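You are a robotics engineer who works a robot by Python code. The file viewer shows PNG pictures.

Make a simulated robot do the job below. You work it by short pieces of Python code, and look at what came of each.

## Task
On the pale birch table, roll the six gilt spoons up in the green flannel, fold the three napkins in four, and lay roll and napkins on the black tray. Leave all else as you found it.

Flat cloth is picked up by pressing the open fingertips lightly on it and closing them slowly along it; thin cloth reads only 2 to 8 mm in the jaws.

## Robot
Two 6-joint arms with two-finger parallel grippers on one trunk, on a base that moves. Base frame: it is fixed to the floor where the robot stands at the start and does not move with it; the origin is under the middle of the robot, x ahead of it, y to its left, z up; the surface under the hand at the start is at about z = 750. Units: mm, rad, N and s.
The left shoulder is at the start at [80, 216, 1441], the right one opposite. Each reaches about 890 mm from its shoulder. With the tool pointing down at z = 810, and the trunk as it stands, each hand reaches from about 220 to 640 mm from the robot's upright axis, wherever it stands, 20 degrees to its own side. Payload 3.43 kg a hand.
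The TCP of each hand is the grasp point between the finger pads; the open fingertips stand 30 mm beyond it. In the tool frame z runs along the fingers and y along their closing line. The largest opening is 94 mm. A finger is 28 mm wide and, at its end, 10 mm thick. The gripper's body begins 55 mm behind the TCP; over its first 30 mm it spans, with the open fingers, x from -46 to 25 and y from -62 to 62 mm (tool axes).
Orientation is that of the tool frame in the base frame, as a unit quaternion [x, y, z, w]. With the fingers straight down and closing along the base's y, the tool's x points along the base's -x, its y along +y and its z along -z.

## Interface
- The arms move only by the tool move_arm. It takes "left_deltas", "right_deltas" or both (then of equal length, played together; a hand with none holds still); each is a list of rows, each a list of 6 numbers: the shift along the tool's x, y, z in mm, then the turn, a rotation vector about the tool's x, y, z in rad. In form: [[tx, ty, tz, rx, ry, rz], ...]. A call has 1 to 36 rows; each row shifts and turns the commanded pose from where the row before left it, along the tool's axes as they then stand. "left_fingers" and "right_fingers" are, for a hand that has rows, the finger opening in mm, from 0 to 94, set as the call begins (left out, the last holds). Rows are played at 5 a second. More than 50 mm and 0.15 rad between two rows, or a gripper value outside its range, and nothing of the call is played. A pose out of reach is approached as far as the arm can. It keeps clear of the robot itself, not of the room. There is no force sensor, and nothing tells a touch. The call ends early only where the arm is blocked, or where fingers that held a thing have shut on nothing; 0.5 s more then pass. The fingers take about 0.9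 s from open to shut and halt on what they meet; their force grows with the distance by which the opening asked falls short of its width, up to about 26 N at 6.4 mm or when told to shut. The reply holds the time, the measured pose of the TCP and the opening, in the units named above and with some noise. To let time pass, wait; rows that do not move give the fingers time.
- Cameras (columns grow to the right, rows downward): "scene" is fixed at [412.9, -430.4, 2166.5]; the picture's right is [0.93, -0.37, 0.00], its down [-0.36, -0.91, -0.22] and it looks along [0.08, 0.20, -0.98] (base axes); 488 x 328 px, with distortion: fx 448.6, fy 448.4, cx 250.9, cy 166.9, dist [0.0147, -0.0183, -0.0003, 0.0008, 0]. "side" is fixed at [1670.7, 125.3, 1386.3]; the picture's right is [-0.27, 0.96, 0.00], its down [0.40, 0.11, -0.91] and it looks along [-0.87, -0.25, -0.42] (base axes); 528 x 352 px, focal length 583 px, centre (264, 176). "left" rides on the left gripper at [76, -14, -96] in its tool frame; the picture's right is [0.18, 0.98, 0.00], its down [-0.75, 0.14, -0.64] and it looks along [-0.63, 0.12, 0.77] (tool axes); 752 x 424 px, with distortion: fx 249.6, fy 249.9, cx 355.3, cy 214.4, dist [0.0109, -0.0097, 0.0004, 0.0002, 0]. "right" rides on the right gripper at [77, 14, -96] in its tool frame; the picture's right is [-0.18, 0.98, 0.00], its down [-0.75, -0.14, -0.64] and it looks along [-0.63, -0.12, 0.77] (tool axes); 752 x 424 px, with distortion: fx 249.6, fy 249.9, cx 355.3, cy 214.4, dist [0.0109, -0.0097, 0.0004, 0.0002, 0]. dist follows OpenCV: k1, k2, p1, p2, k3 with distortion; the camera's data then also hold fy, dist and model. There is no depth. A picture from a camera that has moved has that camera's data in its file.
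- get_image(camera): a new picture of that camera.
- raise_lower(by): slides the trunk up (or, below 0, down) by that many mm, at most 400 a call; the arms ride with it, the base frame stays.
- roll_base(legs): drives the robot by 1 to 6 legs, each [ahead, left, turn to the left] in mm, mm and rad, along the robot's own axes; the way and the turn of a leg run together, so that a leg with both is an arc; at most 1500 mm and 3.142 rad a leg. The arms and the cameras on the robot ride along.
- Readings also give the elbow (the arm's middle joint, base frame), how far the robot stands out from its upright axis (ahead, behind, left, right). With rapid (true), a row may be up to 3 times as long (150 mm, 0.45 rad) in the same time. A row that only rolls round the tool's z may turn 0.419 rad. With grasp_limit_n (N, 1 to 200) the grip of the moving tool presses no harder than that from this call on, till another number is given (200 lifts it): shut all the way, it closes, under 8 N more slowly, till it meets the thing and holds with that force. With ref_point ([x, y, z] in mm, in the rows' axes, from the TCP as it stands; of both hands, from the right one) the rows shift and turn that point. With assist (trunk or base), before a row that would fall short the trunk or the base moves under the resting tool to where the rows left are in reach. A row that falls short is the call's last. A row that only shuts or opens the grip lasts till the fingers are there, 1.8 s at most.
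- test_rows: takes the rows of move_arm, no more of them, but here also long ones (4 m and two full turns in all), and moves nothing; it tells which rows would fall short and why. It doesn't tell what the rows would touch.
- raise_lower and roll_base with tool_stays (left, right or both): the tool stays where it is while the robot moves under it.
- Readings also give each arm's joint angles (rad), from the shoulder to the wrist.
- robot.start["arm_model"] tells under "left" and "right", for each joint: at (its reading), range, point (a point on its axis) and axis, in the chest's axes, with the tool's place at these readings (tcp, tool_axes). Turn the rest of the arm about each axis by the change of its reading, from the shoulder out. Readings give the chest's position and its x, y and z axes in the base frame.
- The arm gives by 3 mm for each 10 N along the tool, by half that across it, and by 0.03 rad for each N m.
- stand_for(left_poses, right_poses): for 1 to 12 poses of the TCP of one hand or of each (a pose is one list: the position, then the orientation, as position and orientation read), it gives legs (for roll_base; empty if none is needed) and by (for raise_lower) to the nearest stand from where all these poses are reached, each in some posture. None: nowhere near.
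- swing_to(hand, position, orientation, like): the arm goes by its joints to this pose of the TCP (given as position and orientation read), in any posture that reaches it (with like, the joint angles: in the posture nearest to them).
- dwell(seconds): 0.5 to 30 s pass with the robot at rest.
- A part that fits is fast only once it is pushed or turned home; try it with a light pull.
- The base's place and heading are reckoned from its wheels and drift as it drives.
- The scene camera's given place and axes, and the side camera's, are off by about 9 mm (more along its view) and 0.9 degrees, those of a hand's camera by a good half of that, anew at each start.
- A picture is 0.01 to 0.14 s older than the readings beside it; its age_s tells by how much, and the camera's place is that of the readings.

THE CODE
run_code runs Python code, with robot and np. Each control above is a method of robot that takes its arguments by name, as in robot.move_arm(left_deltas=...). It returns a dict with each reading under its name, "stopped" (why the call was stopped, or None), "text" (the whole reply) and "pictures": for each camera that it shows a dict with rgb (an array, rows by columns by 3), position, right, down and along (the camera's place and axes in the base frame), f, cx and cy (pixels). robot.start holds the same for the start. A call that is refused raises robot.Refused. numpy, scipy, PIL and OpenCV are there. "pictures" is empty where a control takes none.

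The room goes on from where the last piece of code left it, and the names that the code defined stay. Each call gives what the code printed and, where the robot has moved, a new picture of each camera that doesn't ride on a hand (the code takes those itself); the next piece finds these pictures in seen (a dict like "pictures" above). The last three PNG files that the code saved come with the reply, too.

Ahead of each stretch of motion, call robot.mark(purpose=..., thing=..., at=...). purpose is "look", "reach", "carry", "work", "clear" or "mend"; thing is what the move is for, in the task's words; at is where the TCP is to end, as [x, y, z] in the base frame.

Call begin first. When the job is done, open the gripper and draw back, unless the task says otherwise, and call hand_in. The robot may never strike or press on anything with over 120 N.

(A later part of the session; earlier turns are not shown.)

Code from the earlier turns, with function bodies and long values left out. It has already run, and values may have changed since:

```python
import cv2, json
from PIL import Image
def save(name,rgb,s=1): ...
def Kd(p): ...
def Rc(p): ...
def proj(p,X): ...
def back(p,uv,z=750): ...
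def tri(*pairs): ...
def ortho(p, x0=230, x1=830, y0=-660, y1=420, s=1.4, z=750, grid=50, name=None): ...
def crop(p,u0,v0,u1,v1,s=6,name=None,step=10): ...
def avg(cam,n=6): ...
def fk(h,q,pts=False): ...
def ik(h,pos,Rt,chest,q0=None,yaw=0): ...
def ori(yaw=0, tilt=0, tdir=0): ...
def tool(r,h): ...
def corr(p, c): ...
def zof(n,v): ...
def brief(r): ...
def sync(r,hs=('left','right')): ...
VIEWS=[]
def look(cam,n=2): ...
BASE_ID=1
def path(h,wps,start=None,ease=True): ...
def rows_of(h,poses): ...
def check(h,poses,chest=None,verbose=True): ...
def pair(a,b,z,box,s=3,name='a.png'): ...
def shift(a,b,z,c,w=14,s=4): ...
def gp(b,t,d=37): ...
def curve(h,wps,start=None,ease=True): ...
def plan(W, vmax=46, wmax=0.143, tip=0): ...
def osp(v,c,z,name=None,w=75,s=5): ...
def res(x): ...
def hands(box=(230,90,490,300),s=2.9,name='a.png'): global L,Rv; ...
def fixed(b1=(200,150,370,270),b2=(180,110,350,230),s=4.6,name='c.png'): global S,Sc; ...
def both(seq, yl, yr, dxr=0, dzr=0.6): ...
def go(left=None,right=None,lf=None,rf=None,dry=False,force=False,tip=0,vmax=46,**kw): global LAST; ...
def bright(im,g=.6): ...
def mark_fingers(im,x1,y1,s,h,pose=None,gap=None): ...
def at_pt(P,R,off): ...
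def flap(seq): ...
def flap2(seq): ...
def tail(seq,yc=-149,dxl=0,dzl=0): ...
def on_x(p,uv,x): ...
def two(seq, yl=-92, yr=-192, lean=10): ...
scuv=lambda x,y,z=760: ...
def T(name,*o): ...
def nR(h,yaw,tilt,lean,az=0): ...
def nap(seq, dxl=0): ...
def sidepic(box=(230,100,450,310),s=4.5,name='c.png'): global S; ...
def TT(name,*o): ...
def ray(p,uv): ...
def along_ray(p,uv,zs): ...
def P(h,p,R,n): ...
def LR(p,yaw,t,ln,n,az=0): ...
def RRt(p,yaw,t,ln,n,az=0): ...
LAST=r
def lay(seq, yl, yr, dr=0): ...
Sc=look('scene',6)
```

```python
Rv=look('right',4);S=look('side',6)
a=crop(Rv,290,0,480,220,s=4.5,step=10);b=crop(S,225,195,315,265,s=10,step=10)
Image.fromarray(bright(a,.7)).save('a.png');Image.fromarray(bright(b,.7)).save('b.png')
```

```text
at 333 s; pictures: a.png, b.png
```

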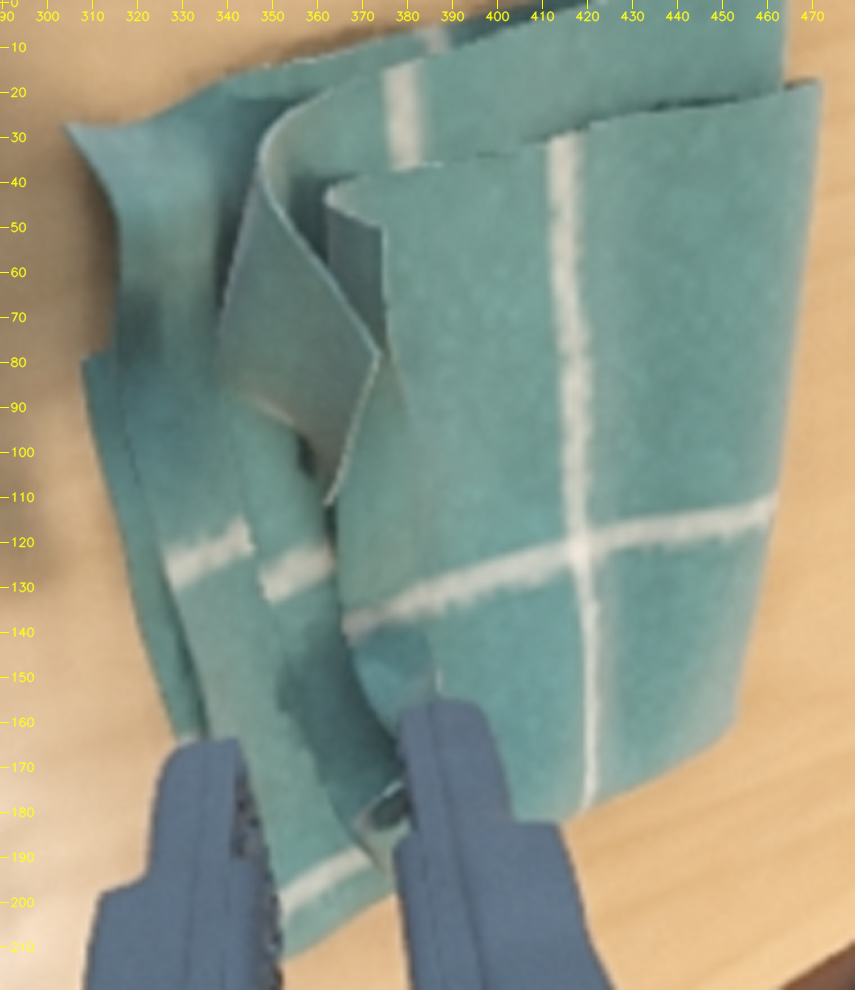

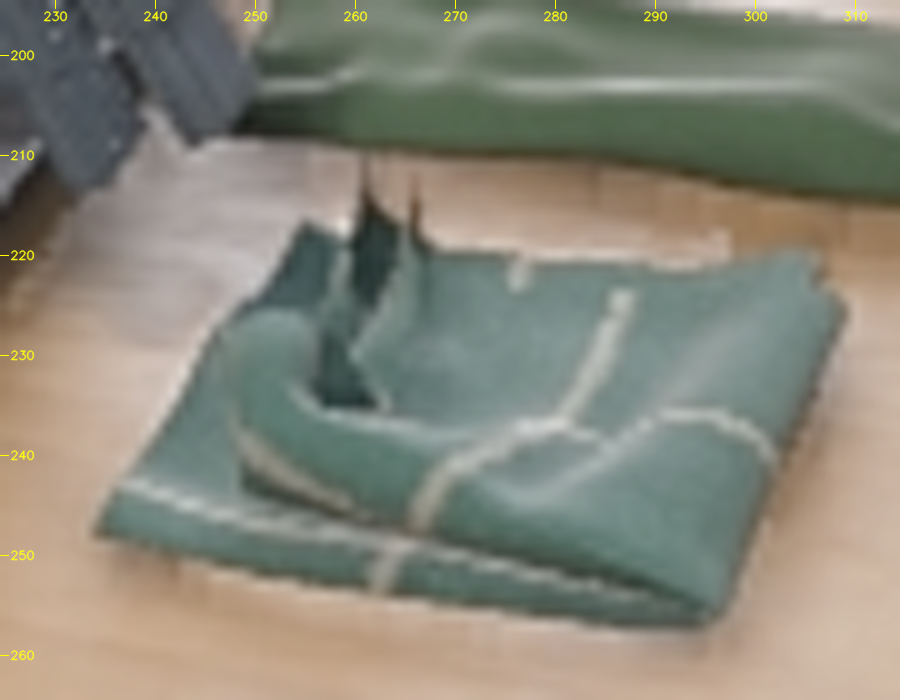

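```python
G=np.array([632,-157,769.])
TT('inner corner',(Rv,(373.5,78)),(S,(261,210)))
TT('top corner',(Rv,(374.5,50)),(S,(266,212)))
TT('base2 corner',(Rv,(304,27)),(S,(255,216.5)))
TT('base far corner',(Rv,(352,213)),(S,(234,247.5)))
TT('top stripe end',(Rv,(414.5,29)),(S,(287,223.5)))
TT('top cross',(Rv,(418.5,122)),(S,(281,237)))
TT('top near loop',(Rv,(471,17)),(S,(308.5,224.5)))
print(back(Rv,(363,111),775),back(Rv,(339,80),760),back(Rv,(347,35),760),back(Rv,(366,139),762),back(Rv,(348,130),756))
```

```text
inner corner [ 587.1 -179.1  790.2] res [1.2, 0.3] d 54.0
top corner [ 575.5 -170.6  780.6] res [0.7, 0.2] d 59.0
base2 corner [ 558.1 -200.9  755.9] res [0.0, 0.0] d 87.0
base far corner [ 699.  -202.4  757.3] res [1.6, 1.0] d 82.0
top stripe end [ 574.  -122.2  758.1] res [0.1, 0.0] d 69.0
top cross [ 638.9 -120.8  760.1] res [1.3, 0.5] d 38.0
top near loop [576.  -73.6 763.9] res [0.2, 0.1] d 101.0
[ 608.18300517 -181.85706799  775.        ] [ 589.06622406 -187.73052605  760.        ] [ 566.87025565 -176.41667543  760.        ] [ 633.77879032 -176.04547161  762.        ] [ 624.21169709 -186.8191233   756.        ]
at 333 s; pictures: none, as the robot has not moved
```

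```python
robot.mark(purpose='work',thing='teal napkin',at=[586,-205,788])
r=go(right=[([600,-160,808],ori(0,22,90),3),([586,-140,778],ori(0,18,90),2),([586,-150,761.5],ori(0,18,90),2),([586,-172,759.5],ori(0,16,90),3),([586,-190,758],ori(0,10,90),3)],rf=0,tip=30)
hands(box=(180,10,500,300),s=2.5)
sidepic(box=(215,185,325,270),s=8)
```

```text
right rows 13 max step 26 turn 0.058 ik err 0.2 margin 0.26 dq 0.09 elbow z 980 [-0.25  0.03  1.68  0.17 -1.67  0.28]
t=335.8 stop=None | l [562.8, 214.9, 913.4] gap 69.8 err [-0.6, -0.1, 0.3] 0.003 | r [585.6, -195.7, 788.3] gap 0.0 err [-0.4, -0.5, 0.8] 0.002
at 336 s; pictures: scene, side, a.png, c.png
```

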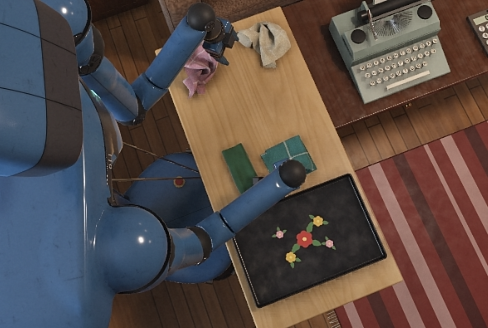

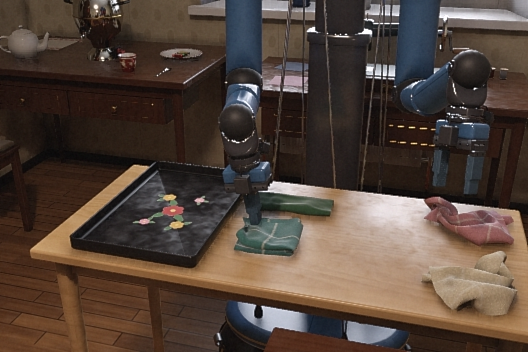

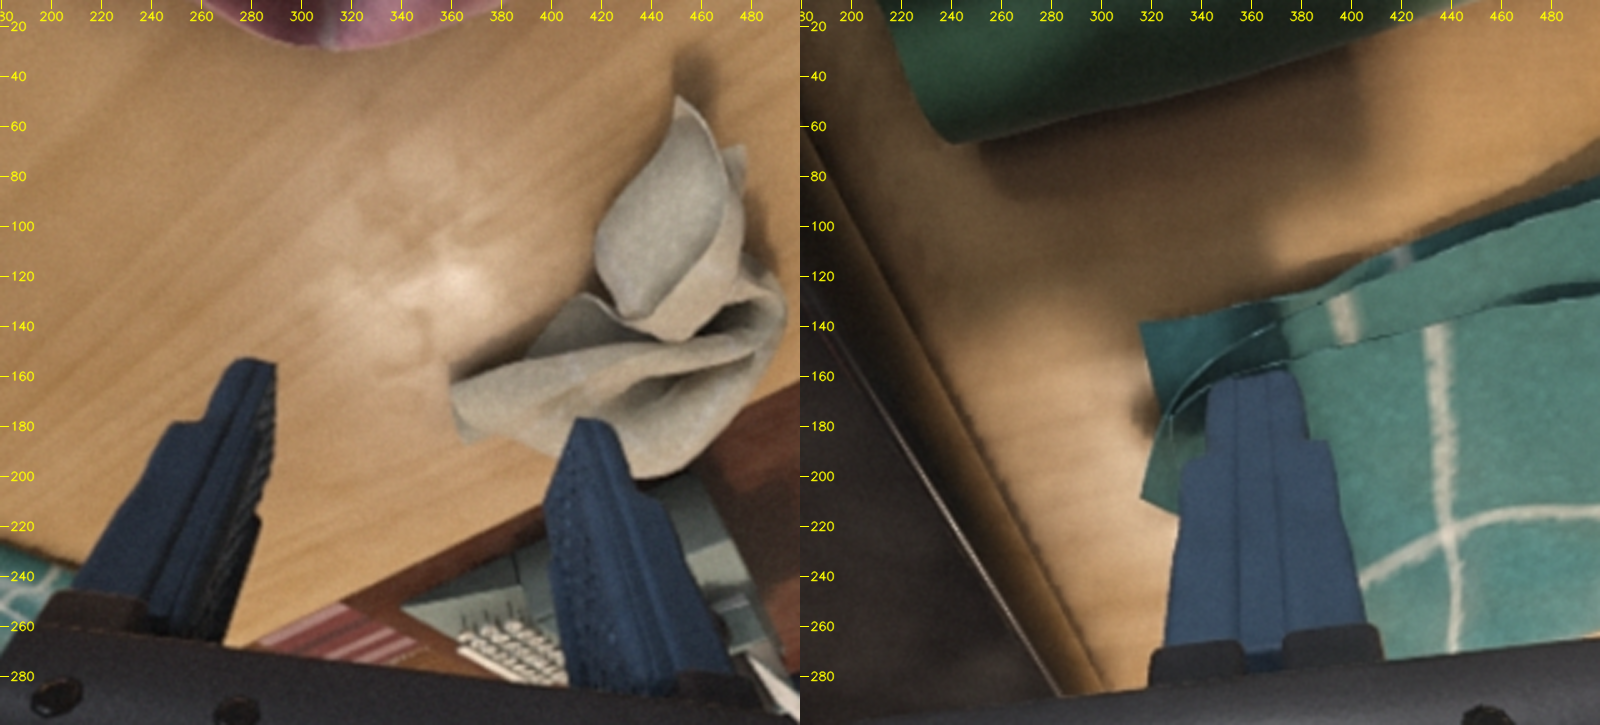

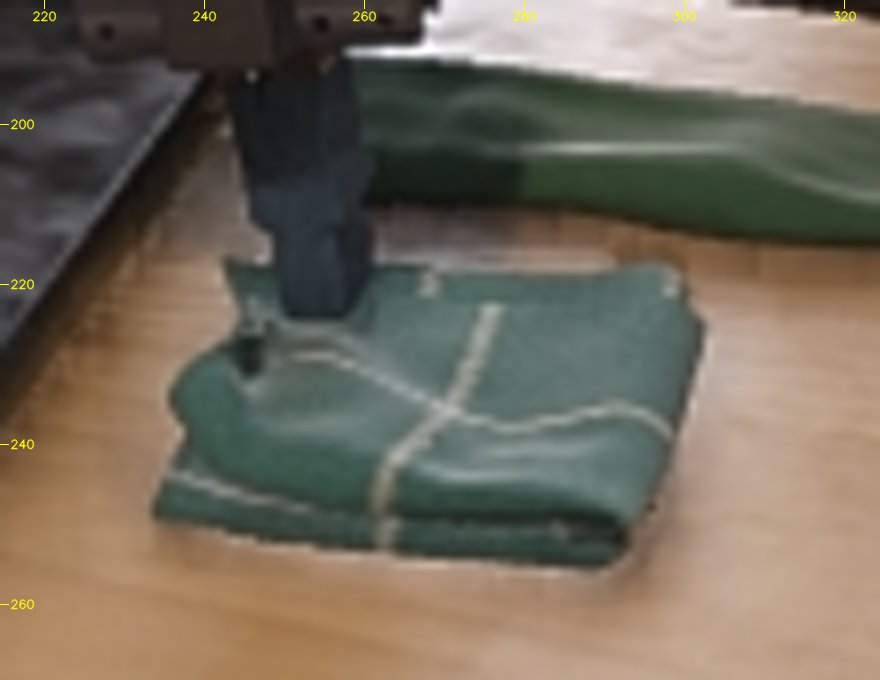

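```python
r=go(right=[([586,-192,753.0],ori(0,2,90),3),(None,None,2)],tip=30)
robot.mark(purpose='clear',thing='teal napkin',at=[590,-192,850])
r=go(right=[([588,-192,775],ori(0,2,90),2),([600,-190,825],ori(0,2,90),2)],tip=30)
hands(box=(180,10,500,300),s=2.5)
sidepic(box=(215,185,325,270),s=8)
```

```text
t=337.0 stop=None | l [562.8, 214.8, 913.4] gap 69.8 err [-0.6, -0.2, 0.3] 0.003 | r [586.3, -193.9, 784.0] gap 0.0 err [0.3, -0.9, 1.0] 0.004
t=338.3 stop=None | l [563.0, 214.9, 913.3] gap 69.8 err [-0.4, -0.1, 0.2] 0.003 | r [600.1, -190.9, 855.5] gap 0.0 err [0.1, 0.1, 0.5] 0.003
at 338 s; pictures: scene, side, a.png, c.png
```

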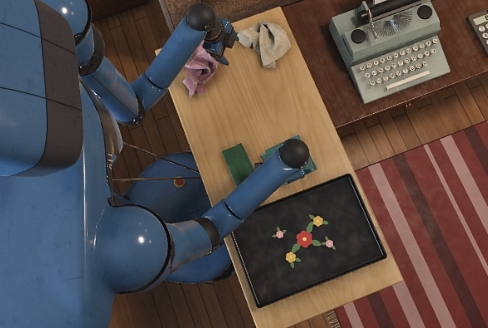

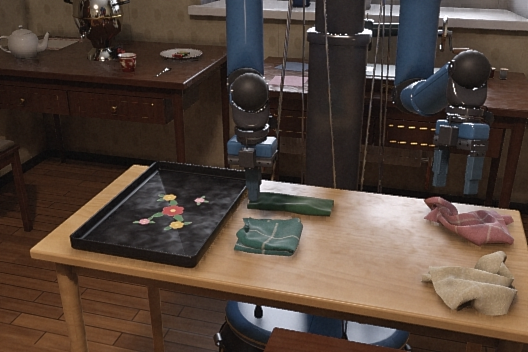

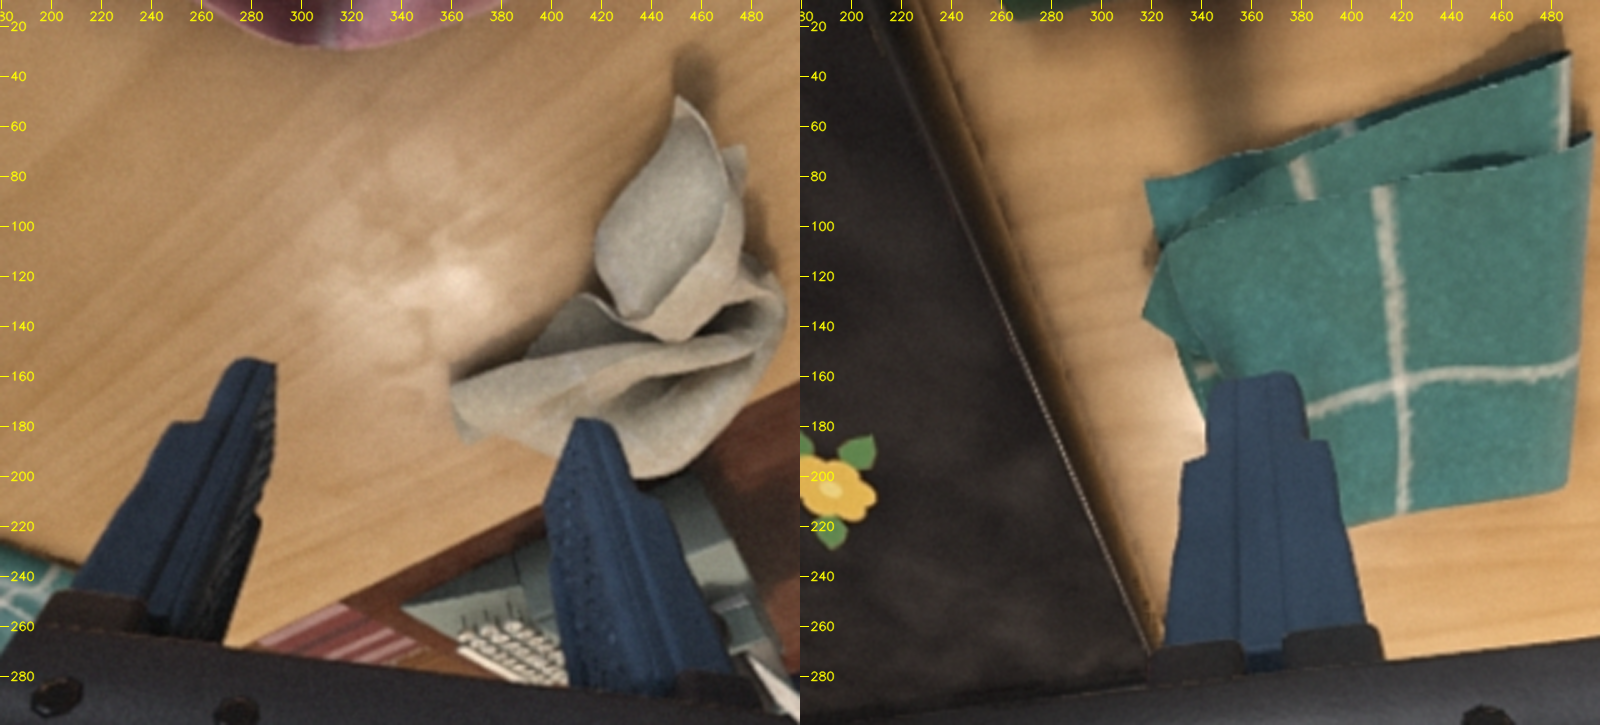

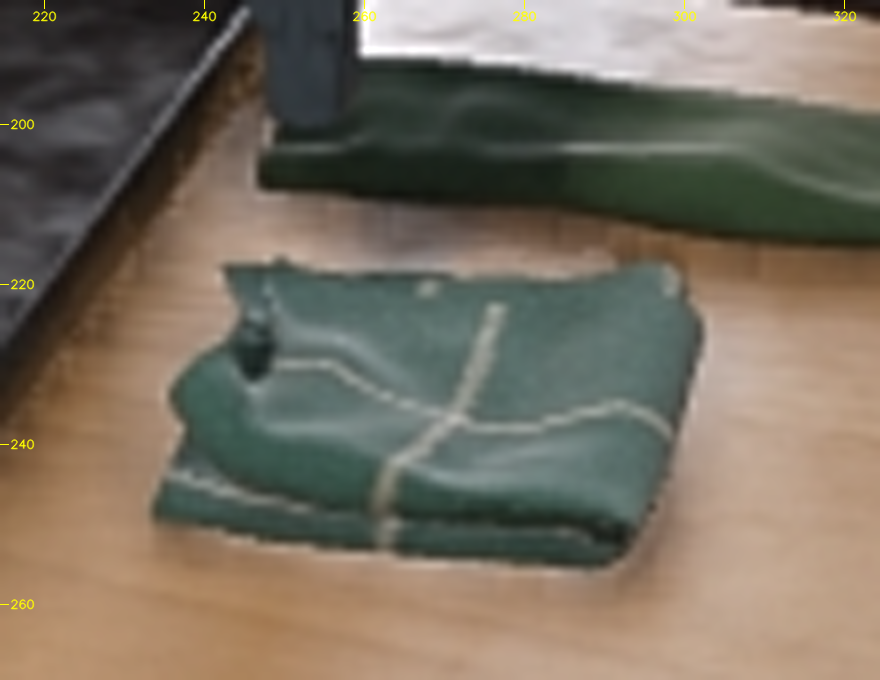

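```python
L=look('left',4);S=look('side',6);Sc=look('scene',6);Rv=look('right',3)
Image.fromarray(crop(L,340,20,520,220,s=5,step=10)).save('a.png')
Image.fromarray(np.hstack([bright(crop(S,412,240,528,325,s=8,step=10),.9)])).save('b.png')
o=ortho(Sc,570,820,130,380,s=3.6,z=765,grid=20,name='c.png')
```

```text
at 338 s; pictures: a.png, b.png, c.png
```

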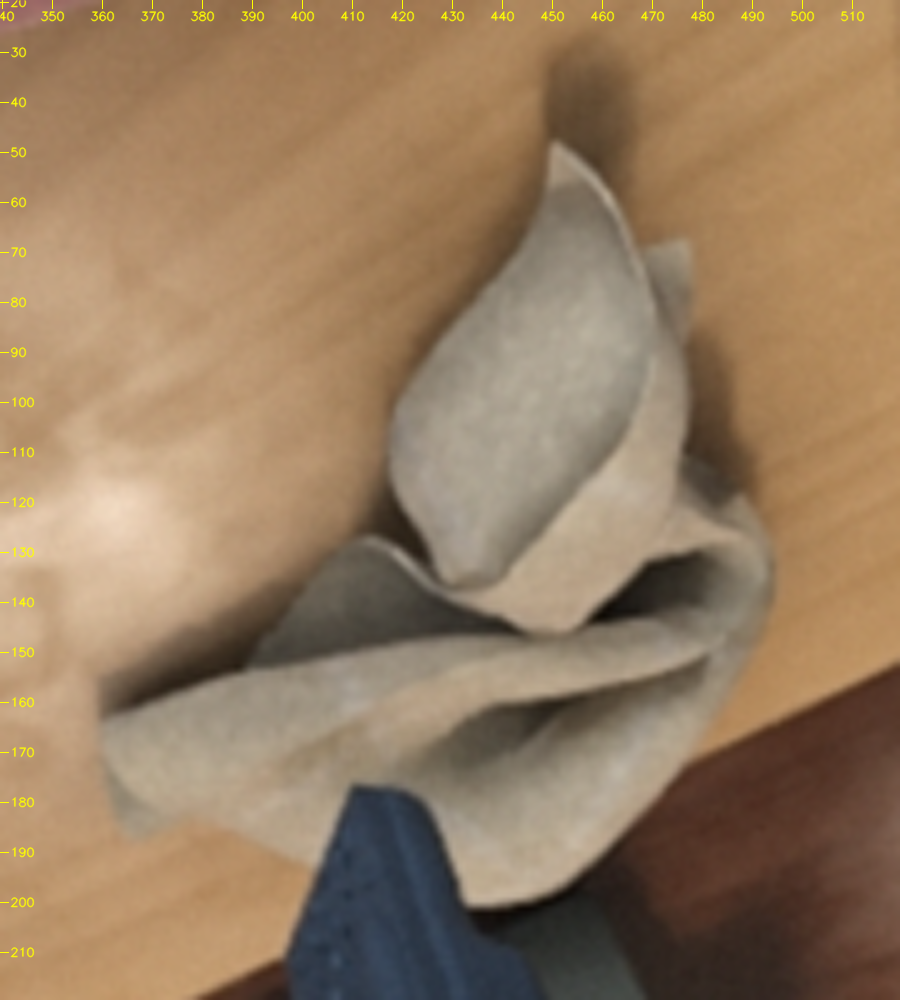

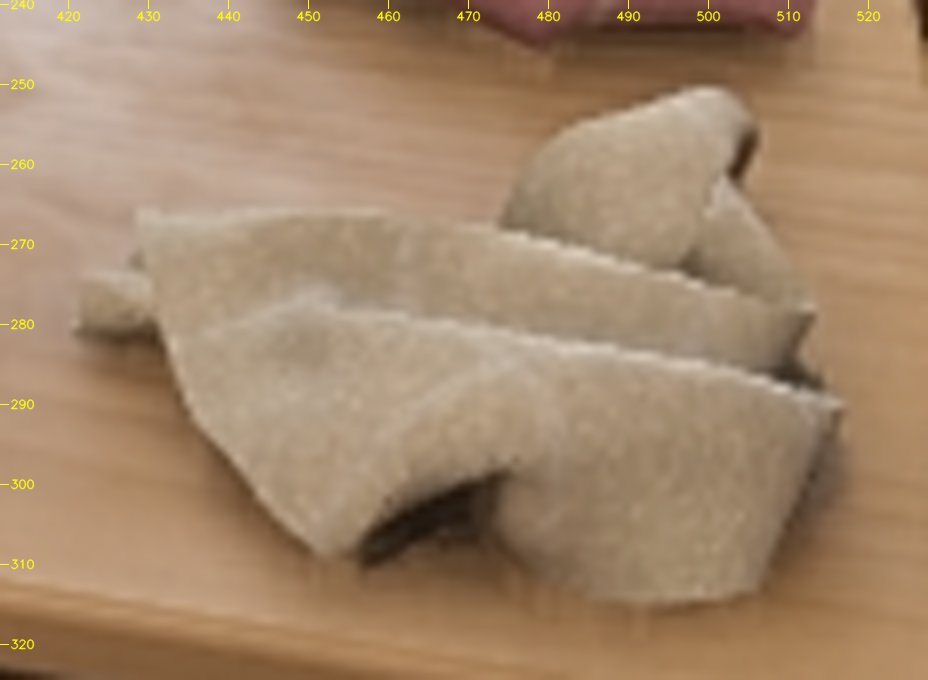

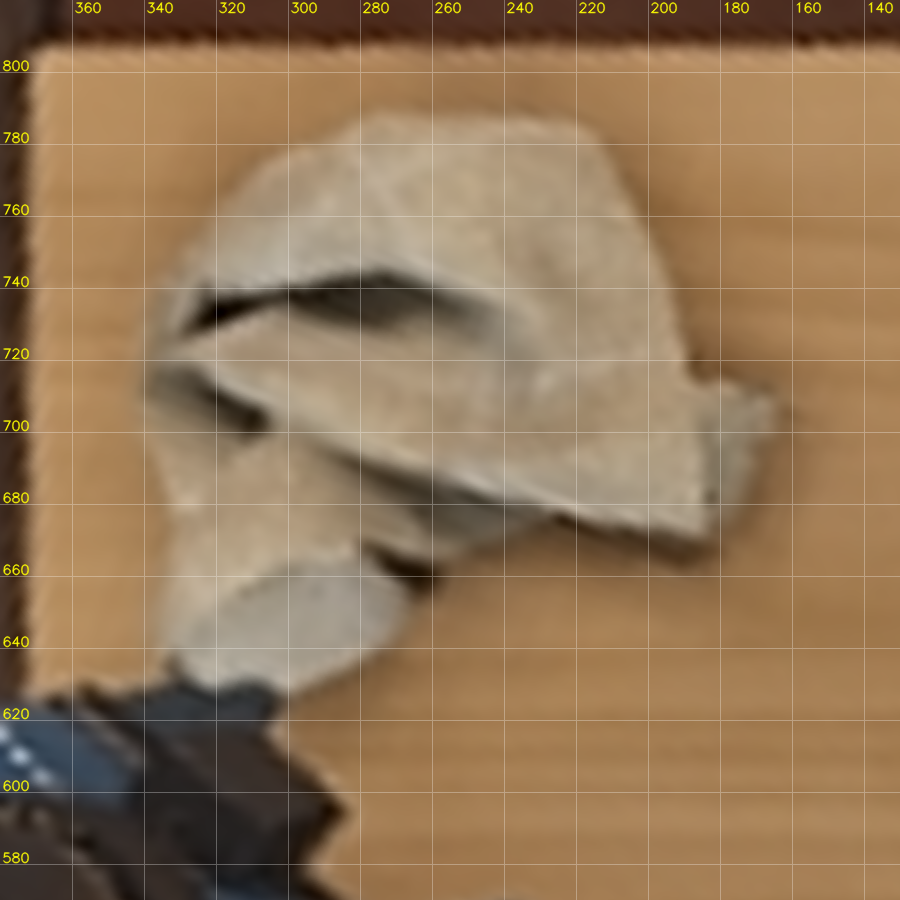

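```python
G=np.array([672,185,770.])
def sc_uv(x,y,z=765): return tuple(proj(Sc,[x,y,z]))
C=TT('C',(L,(360,164.5)),(S,(429,265.5)),(Sc,sc_uv(670,184)))
D=TT('D',(L,(365.5,187)),(S,(421,281)),(Sc,sc_uv(707,165)))
print('A',[back(L,(450.5,48),z).round() for z in (760,780,800)],[proj(S,back(L,(450.5,48),z)).round() for z in (760,780,800)])
print('B',back(L,(477,68),752))
print(LAST['text'][-900:])
print(len(VIEWS),[ (i,v['cam']) for i,v in enumerate(VIEWS[:12])])
o=ortho(Sc,-200,900,-100,900,s=.9,z=0,grid=100,name='a.png')
Image.fromarray(cv2.resize(Sc['rgb'],None,fx=2.5,fy=2.5,interpolation=cv2.INTER_CUBIC)).save('b.png')
Image.fromarray(cv2.resize(bright(L['rgb'],.8),None,fx=2,fy=2,interpolation=cv2.INTER_CUBIC)).save('c.png')
```

```text
C [669.9 185.2 762.4] res [0.9, 0.5, 0.2] d 8.0
D [712.1 169.9 755.3] res [2.3, 1.1, 0.8] d 45.0
A [array([610., 319., 760.]), array([598., 315., 780.]), array([586., 310., 800.])] [array([500., 261.]), array([499., 249.]), array([497., 237.])]
B [648.87018785 338.38543704 752.        ]
time_s: 338.3
left_position: [563.0, 214.9, 913.3]
left_orientation: [0.38, 0.914, 0.053, 0.128]
left_finger_gap: 69.8
left_joint angles: [0.368, -0.079, 0.0, 2.199, 0.105, -1.859, -1.117]
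left_elbow: [236.0, 110.0, 977.0]
right_position: [600.1, -190.9, 855.5]
right_orientation: [0.0, 1.0, 0.016, 0.0]
right_finger_gap: 0.0
right_joint angles: [-0.328, 0.12, 0.0, 1.803, 0.031, -1.913, 0.342]
right_elbow: [306.0, -298.0, 986.0]
right joints allow a turn about the tool's z of: [2.618, -3.316]
trunk travel left (down, up): [-672.0, 168.0]
robot x, y, heading: [149.8, -111.3, 0.003]
stands out: [500.0, 400.0, 390.0, 380.0]
chest position: [149.3, -108.9, 1340.8]
chest axes: [[1.0, 0.0029, -0.0003], [-0.0029, 1.0, -0.0001], [0.0003, 0.0001, 1.0]]
341 [(0, 'scene'), (1, 'side'), (2, 'left'), (3, 'right'), (4, 'left'), (5, 'right'), (6, 'left'), (7, 'right'), (8, 'left'), (9, 'right'), (10, 'left'), (11, 'right')]
at 338 s; pictures: a.png, b.png, c.png
```

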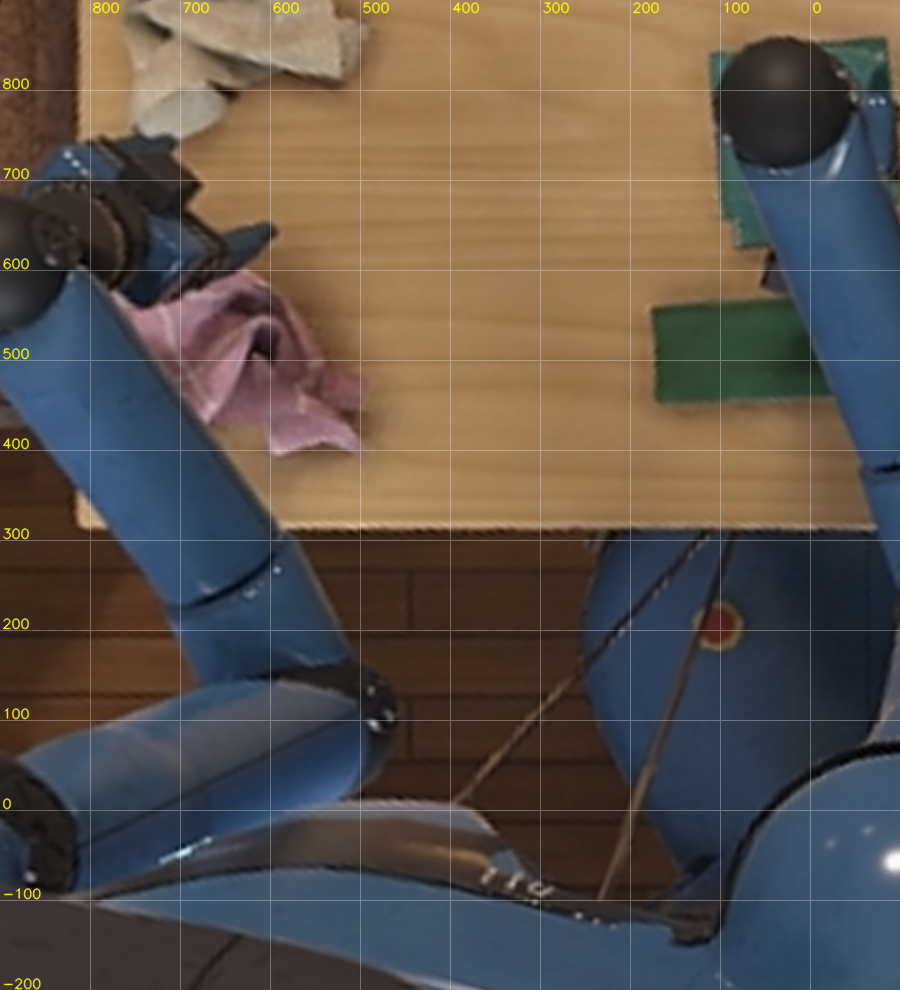

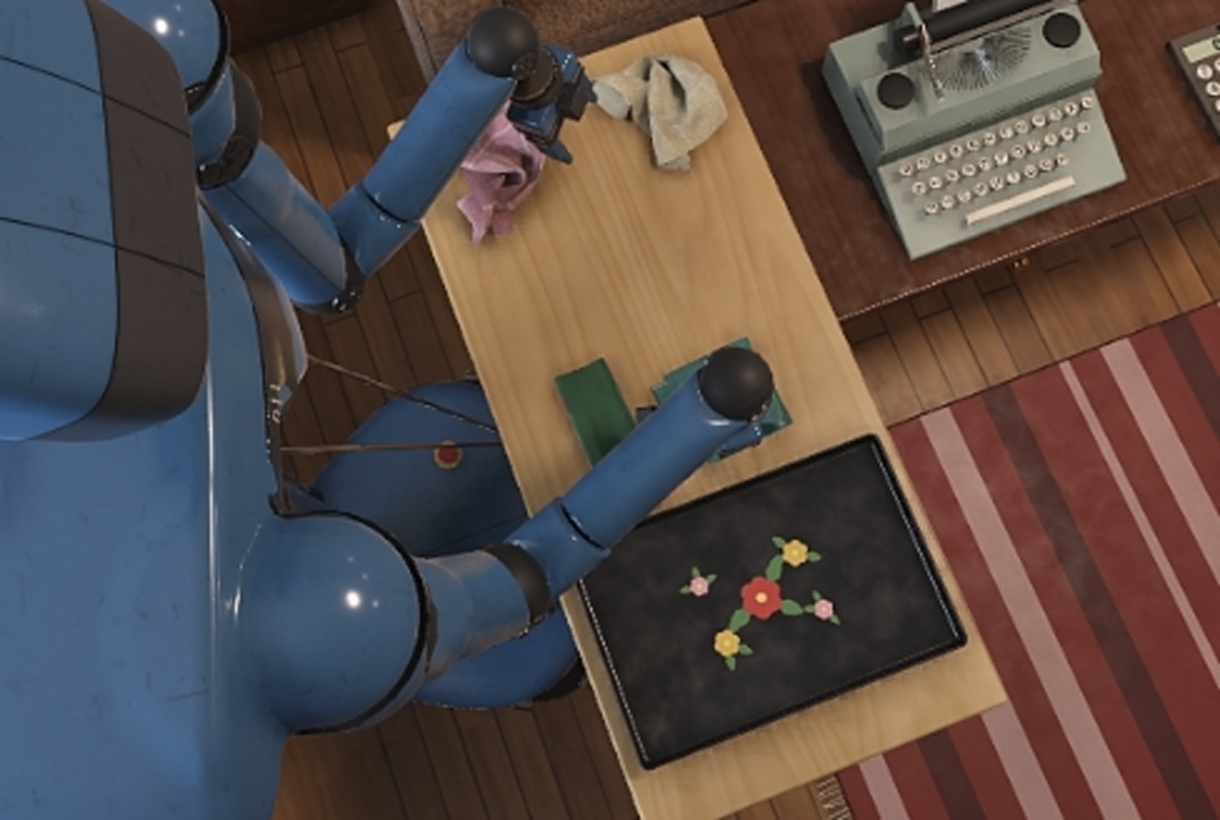

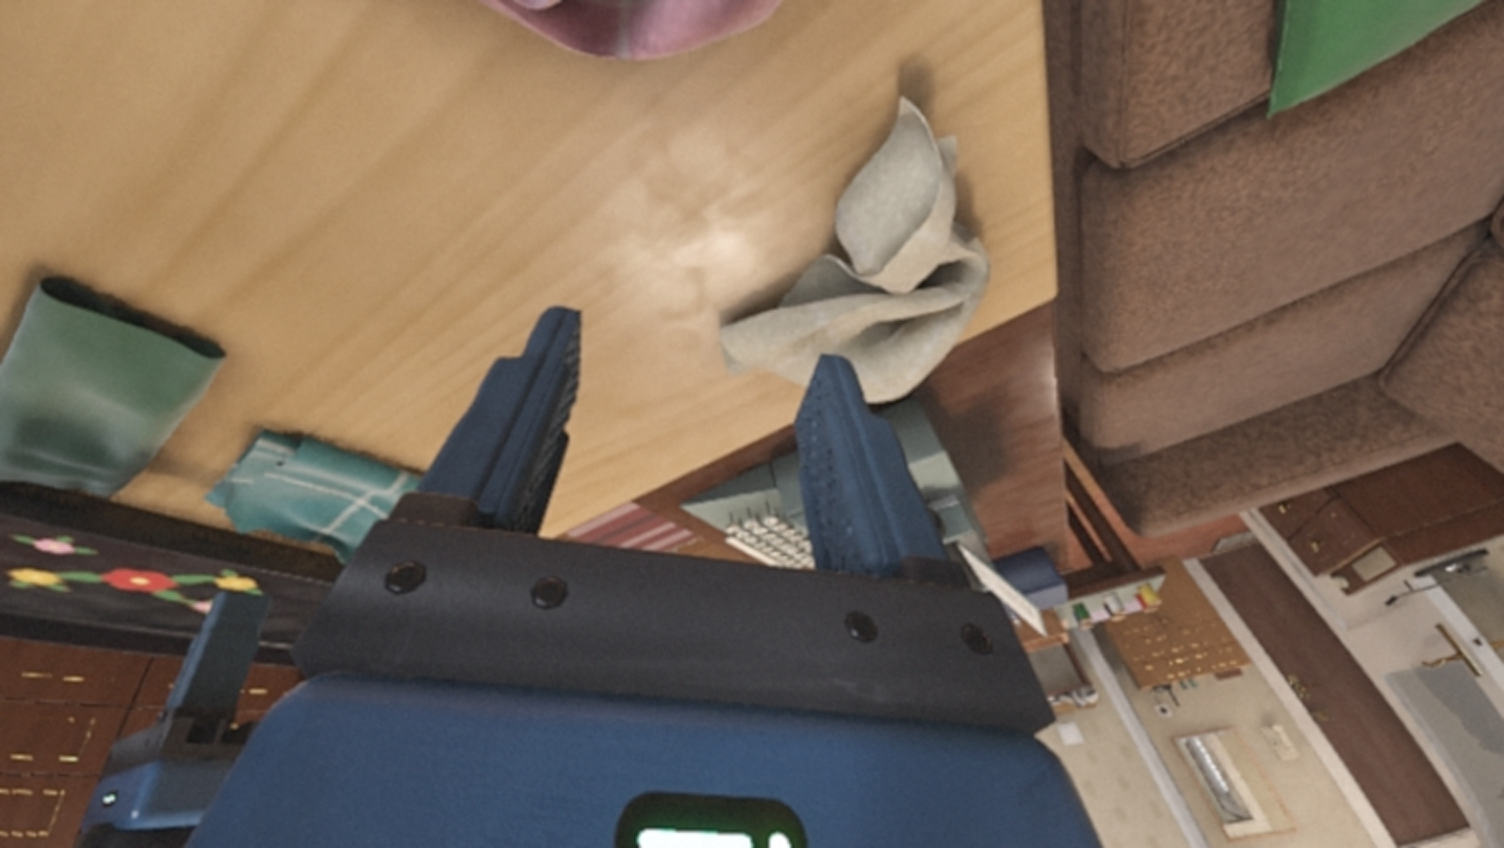

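```python
Image.fromarray(crop(bright(S['rgb'],.55),20,235,528,352,s=3,step=20)).save('a.png')
for uv in [(67,300),(75,345),(153,300),(159,345)]:
    print(uv,[on_x(S,uv,x).round() for x in (380,400,420,740,760,780)])
# base outline in the scene picture
for uv in [(130,186),(150,165),(175,153),(190,151),(190,283),(215,281),(230,268)]:
    print(uv,[back(Sc,uv,z).round()[:2] for z in (100,200,300)])
Image.fromarray(crop(bright(Sc['rgb'],.6),100,130,260,300,s=5,step=20)).save('b.png')
```

```text
(67, 300) [array([ 380., -881.,  260.]), array([ 400., -865.,  278.]), array([ 420., -850.,  295.]), array([ 740., -599.,  575.]), array([ 760., -583.,  592.]), array([ 780., -568.,  610.])]
(75, 345) [array([ 380., -880.,   79.]), array([ 400., -864.,   99.]), array([ 420., -849.,  119.]), array([ 740., -598.,  444.]), array([ 760., -583.,  464.]), array([ 780., -567.,  484.])]
(153, 300) [array([ 380., -577.,  321.]), array([ 400., -566.,  338.]), array([ 420., -555.,  354.]), array([ 740., -380.,  619.]), array([ 760., -369.,  635.]), array([ 780., -358.,  652.])]
(159, 345) [array([ 380., -571.,  150.]), array([ 400., -560.,  170.]), array([ 420., -549.,  189.]), array([ 740., -375.,  496.]), array([ 760., -365.,  515.]), array([ 780., -354.,  534.])]
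(130, 186) [array([ -6., 140.]), array([ 14., 112.]), array([35., 85.])]
(150, 165) [array([113., 202.]), array([128., 171.]), array([142., 140.])]
(175, 153) [array([242., 214.]), array([251., 183.]), array([259., 151.])]
(190, 151) [array([312., 197.]), array([317., 167.]), array([322., 136.])]
(190, 283) [array([ 110., -376.]), array([ 125., -378.]), array([ 139., -381.])]
(215, 281) [array([ 217., -408.]), array([ 226., -409.]), array([ 236., -410.])]
(230, 268) [array([ 299., -379.]), array([ 304., -382.]), array([ 310., -384.])]
at 338 s; pictures: a.png, b.png
```

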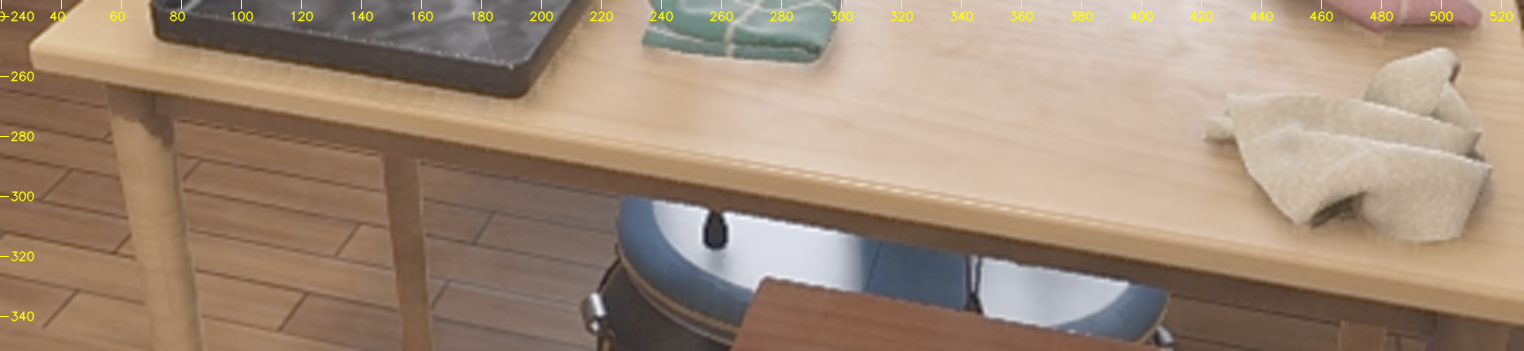

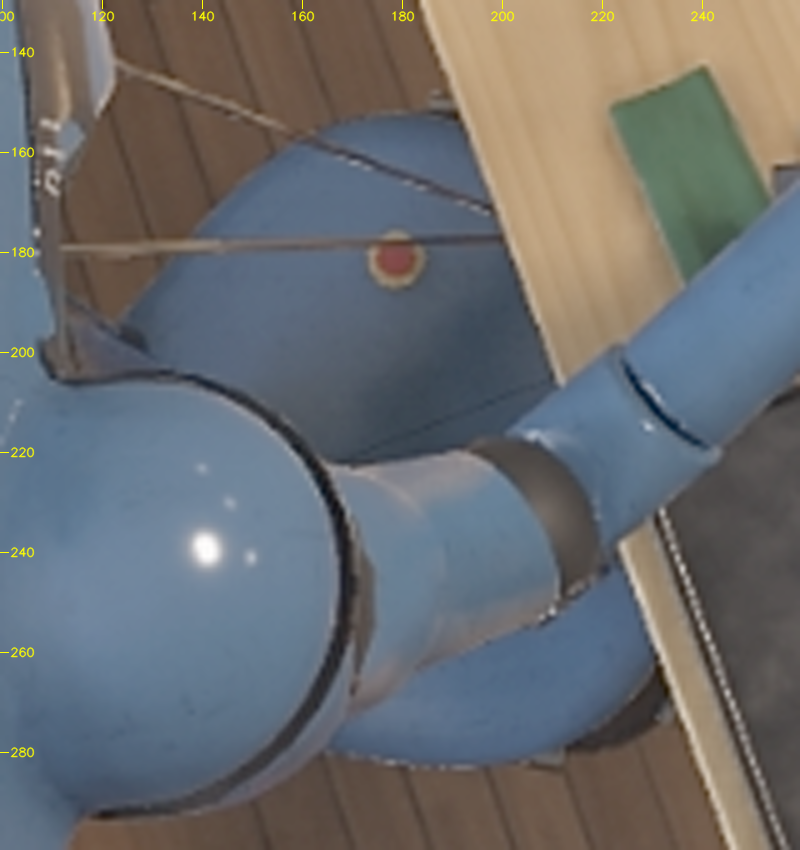

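```python
print(on_x(S,(474,345),395),BASE_ID)
L0,S0,Sc0,R0v=L,S,Sc,Rv
robot.mark(purpose='reach',thing='beige napkin',at=[600,-51,855])
r=robot.roll_base(legs=[[0,140,0]])
LAST=r;sync(r);BASE_ID+=1;brief(r);print(r['text'][-500:])
L=look('left',3);Rv=look('right',3)
Image.fromarray(np.hstack([L['rgb'],Rv['rgb']])).save('a.png')
```

```text
[395.         334.76532167 373.44982903] 1
t=339.9 stop=None | l [563.3, 354.1, 914.2] gap 69.8 err [0.0, 0.0, 0.0] 0.000 | r [599.7, -51.7, 854.9] gap 0.0 err [0.0, 0.0, 0.0] 0.000
.117]
left_elbow: [236.0, 252.0, 977.0]
right_position: [599.7, -51.7, 854.9]
right_orientation: [0.001, 1.0, 0.017, 0.0]
right_finger_gap: 0.0
right_joint angles: [-0.328, 0.12, 0.0, 1.801, 0.031, -1.911, 0.342]
right_elbow: [305.0, -157.0, 986.0]
trunk travel left (down, up): [-672.0, 168.0]
robot x, y, heading: [150.2, 32.9, 0.001]
stands out: [500.0, 400.0, 390.0, 370.0]
chest position: [149.1, 29.8, 1340.8]
chest axes: [[1.0, 0.0015, -0.0002], [-0.0015, 1.0, 0.0025], [0.0002, -0.0025, 1.0]]
at 340 s; pictures: scene, side, a.png
```

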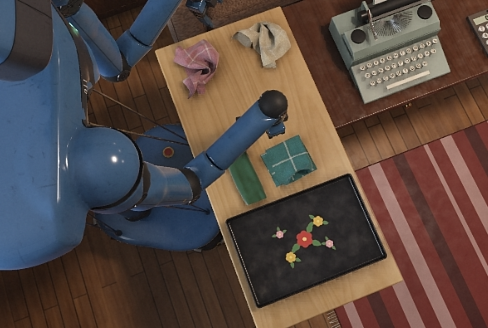

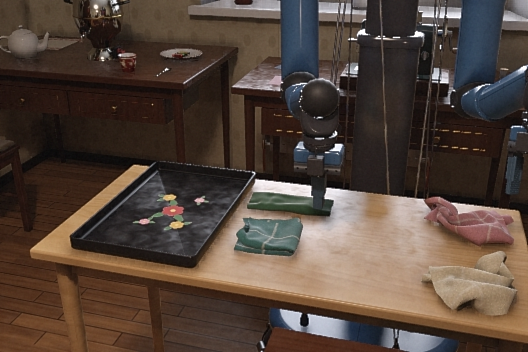

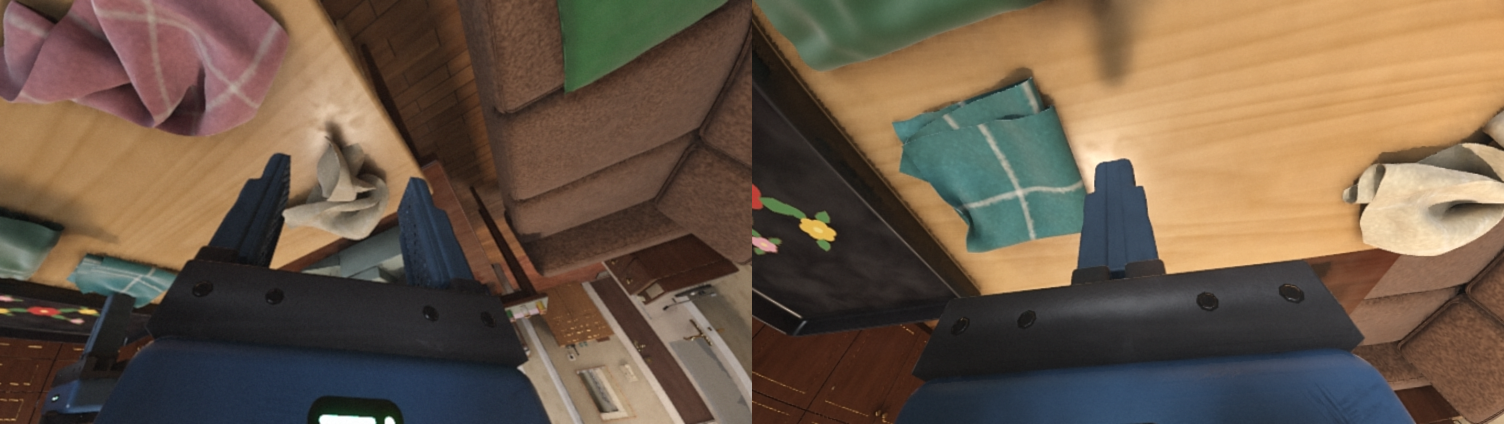

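```python
Rv=look('right',5);L=look('left',5);S=look('side',5);Sc=look('scene',5)
Image.fromarray(np.hstack([crop(Rv,580,100,752,260,s=5,step=20),crop(L,265,100,405,260,s=5,step=20)])).save('a.png')
o=ortho(Sc,370,820,130,390,s=2.4,z=765,grid=20,name='c.png')
R=nR('right',90,45,0,42)
for az in (30,42):
    go(right=[([625,140,800],nR('right',90,42,0,az),12),([668,183,768],nR('right',90,45,0,az),5)],tip=30,dry=True)
```

```text
right rows 22 max step 18 turn 0.142 ik err 0.1 margin 0.11 dq 0.13 elbow z 977 [-0.77  0.16  1.35 -0.25 -0.76 -1.21]
22 rows: every row is in reach
right rows 24 max step 17 turn 0.137 ik err 0.2 margin 0.11 dq 0.15 elbow z 977 [-0.68  0.15  1.36  0.05 -0.73 -1.64]
24 rows: every row is in reach
at 340 s; pictures: scene, side, a.png, c.png
```

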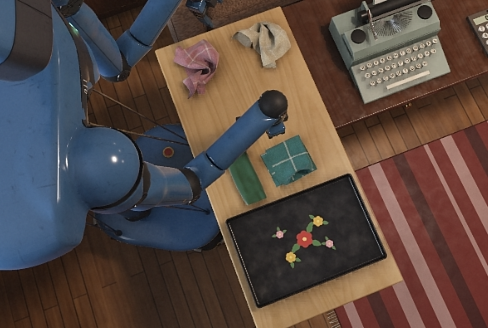

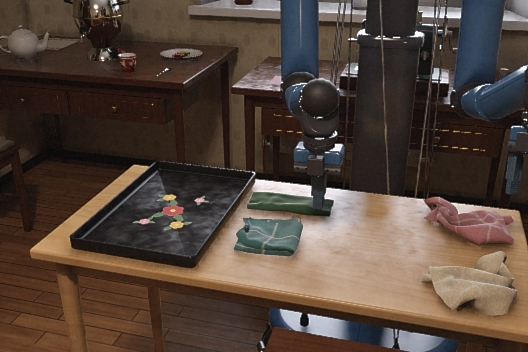

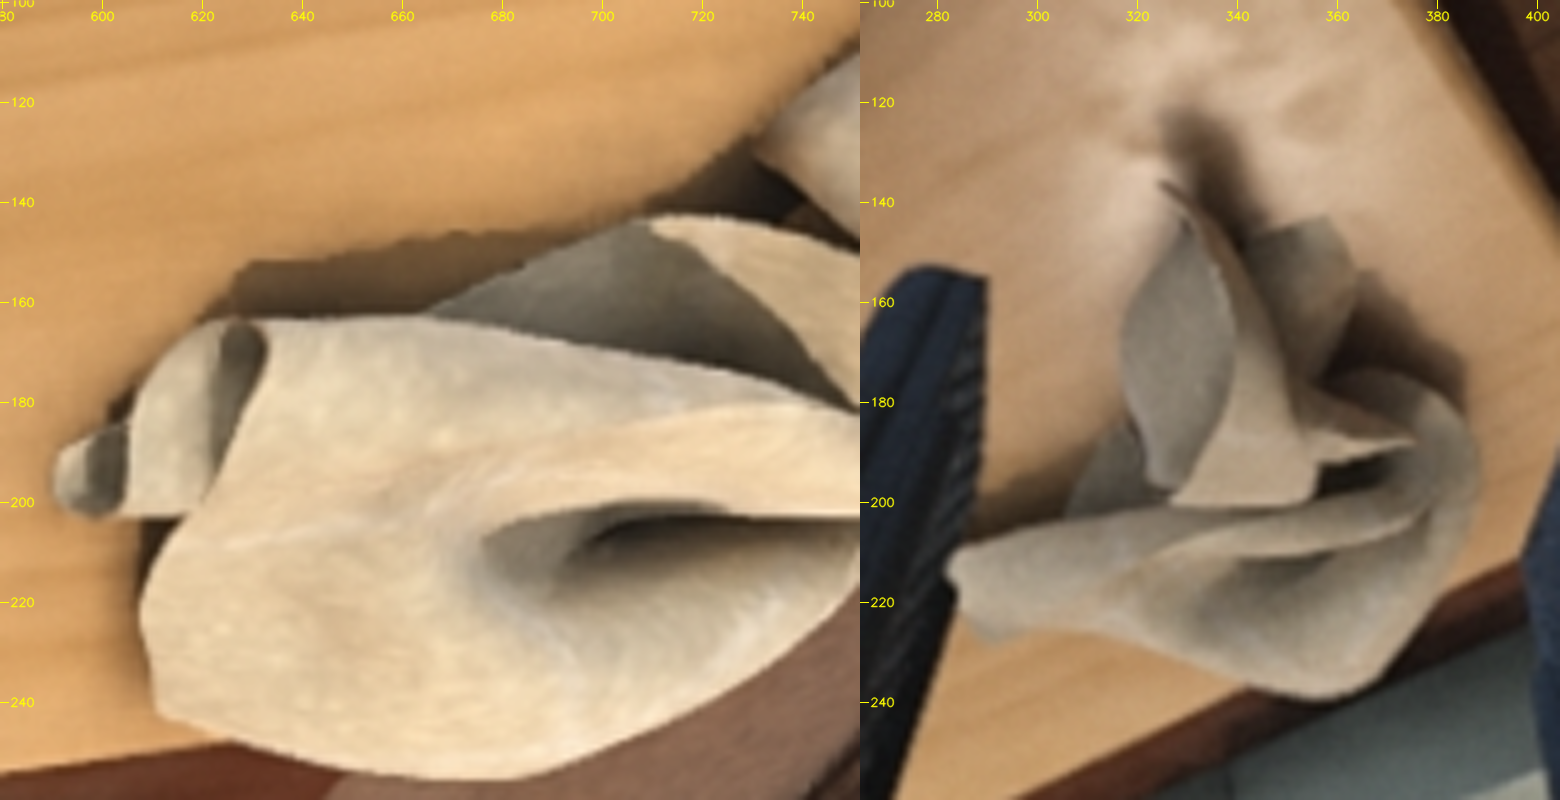

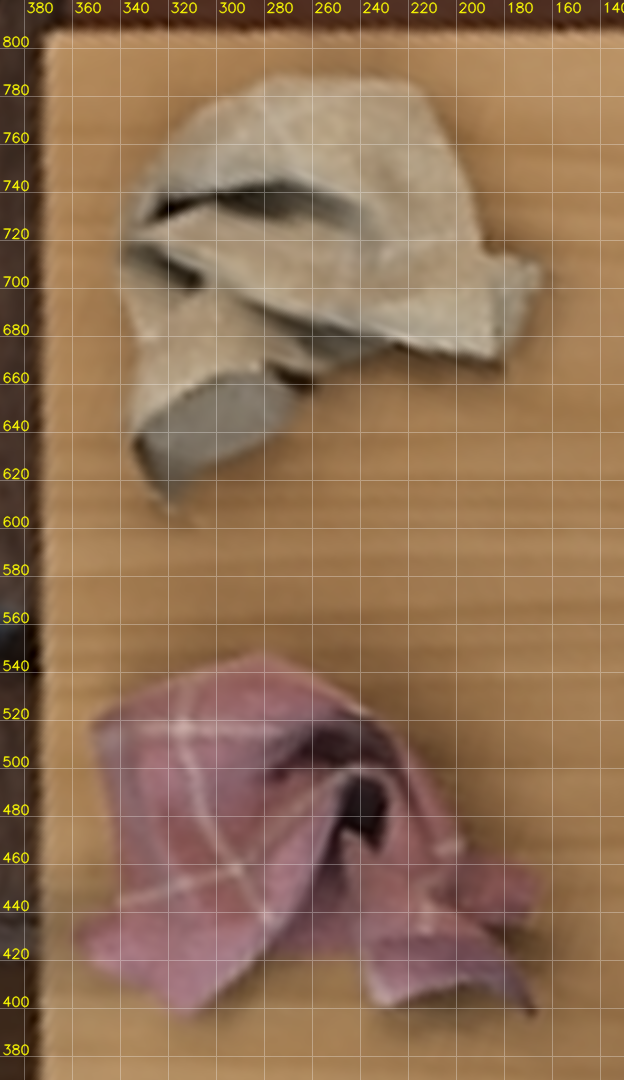

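```python
G=np.array([610,319,760.])
A=TT('A',(L0,(450.5,47.5)),(L,(324.5,135.5)))
TT('A3',(L0,(450.5,47.5)),(L,(324.5,135.5)),(Sc,sc_uv(608,319)))
TT('C',(L0,(360,164.5)),(L,(282,213)),(S,(429,265.5)))
TT('hump',(L0,(450,146)),(L,(353,200)))
a=crop(bright(L0['rgb'],.8),410,35,490,150,s=8,step=10);b=crop(bright(L['rgb'],.8),305,120,385,235,s=8,step=10)
# epipolar lines of points along the rim
def epi(im,p_from,uv,p_to,u0,v0,s,col):
    X=np.array([back(p_from,uv,z) for z in np.arange(750,821,10)])
    q=(proj(p_to,X)-[u0,v0]+.5)*s
    for i,w in enumerate(q): cv2.circle(im,tuple(np.int32(w)),2 if i else 4,col,-1)
def dot(im,uv,u0,v0,s,col): cv2.circle(im,tuple(np.int32((np.array(uv)-[u0,v0]+.5)*s)),4,col,-1)
for uv,col in [((450.5,47.5),(255,0,0)),((460,57),(0,255,0)),((466,69),(0,0,255)),((470,85),(255,0,255)),((447,66),(0,255,255)),((436,81),(255,128,0)),((419,102),(255,255,255))]:
    dot(a,uv,410,35,8,col);epi(b,L0,uv,L,305,120,8,col)
Image.fromarray(np.hstack([a,b])).save('a.png')
```

```text
A [608.3 318.4 763.5] res [0.9, 0.6] d 4.0
A3 [607.8 318.7 764.5] res [1.0, 0.5, 0.2] d 5.0
C [671.4 186.2 762.3] res [1.0, 2.2, 1.0] d 146.0
hump [708.4 287.4 772.6] res [0.9, 0.7] d 104.0
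at 340 s; pictures: a.png
```

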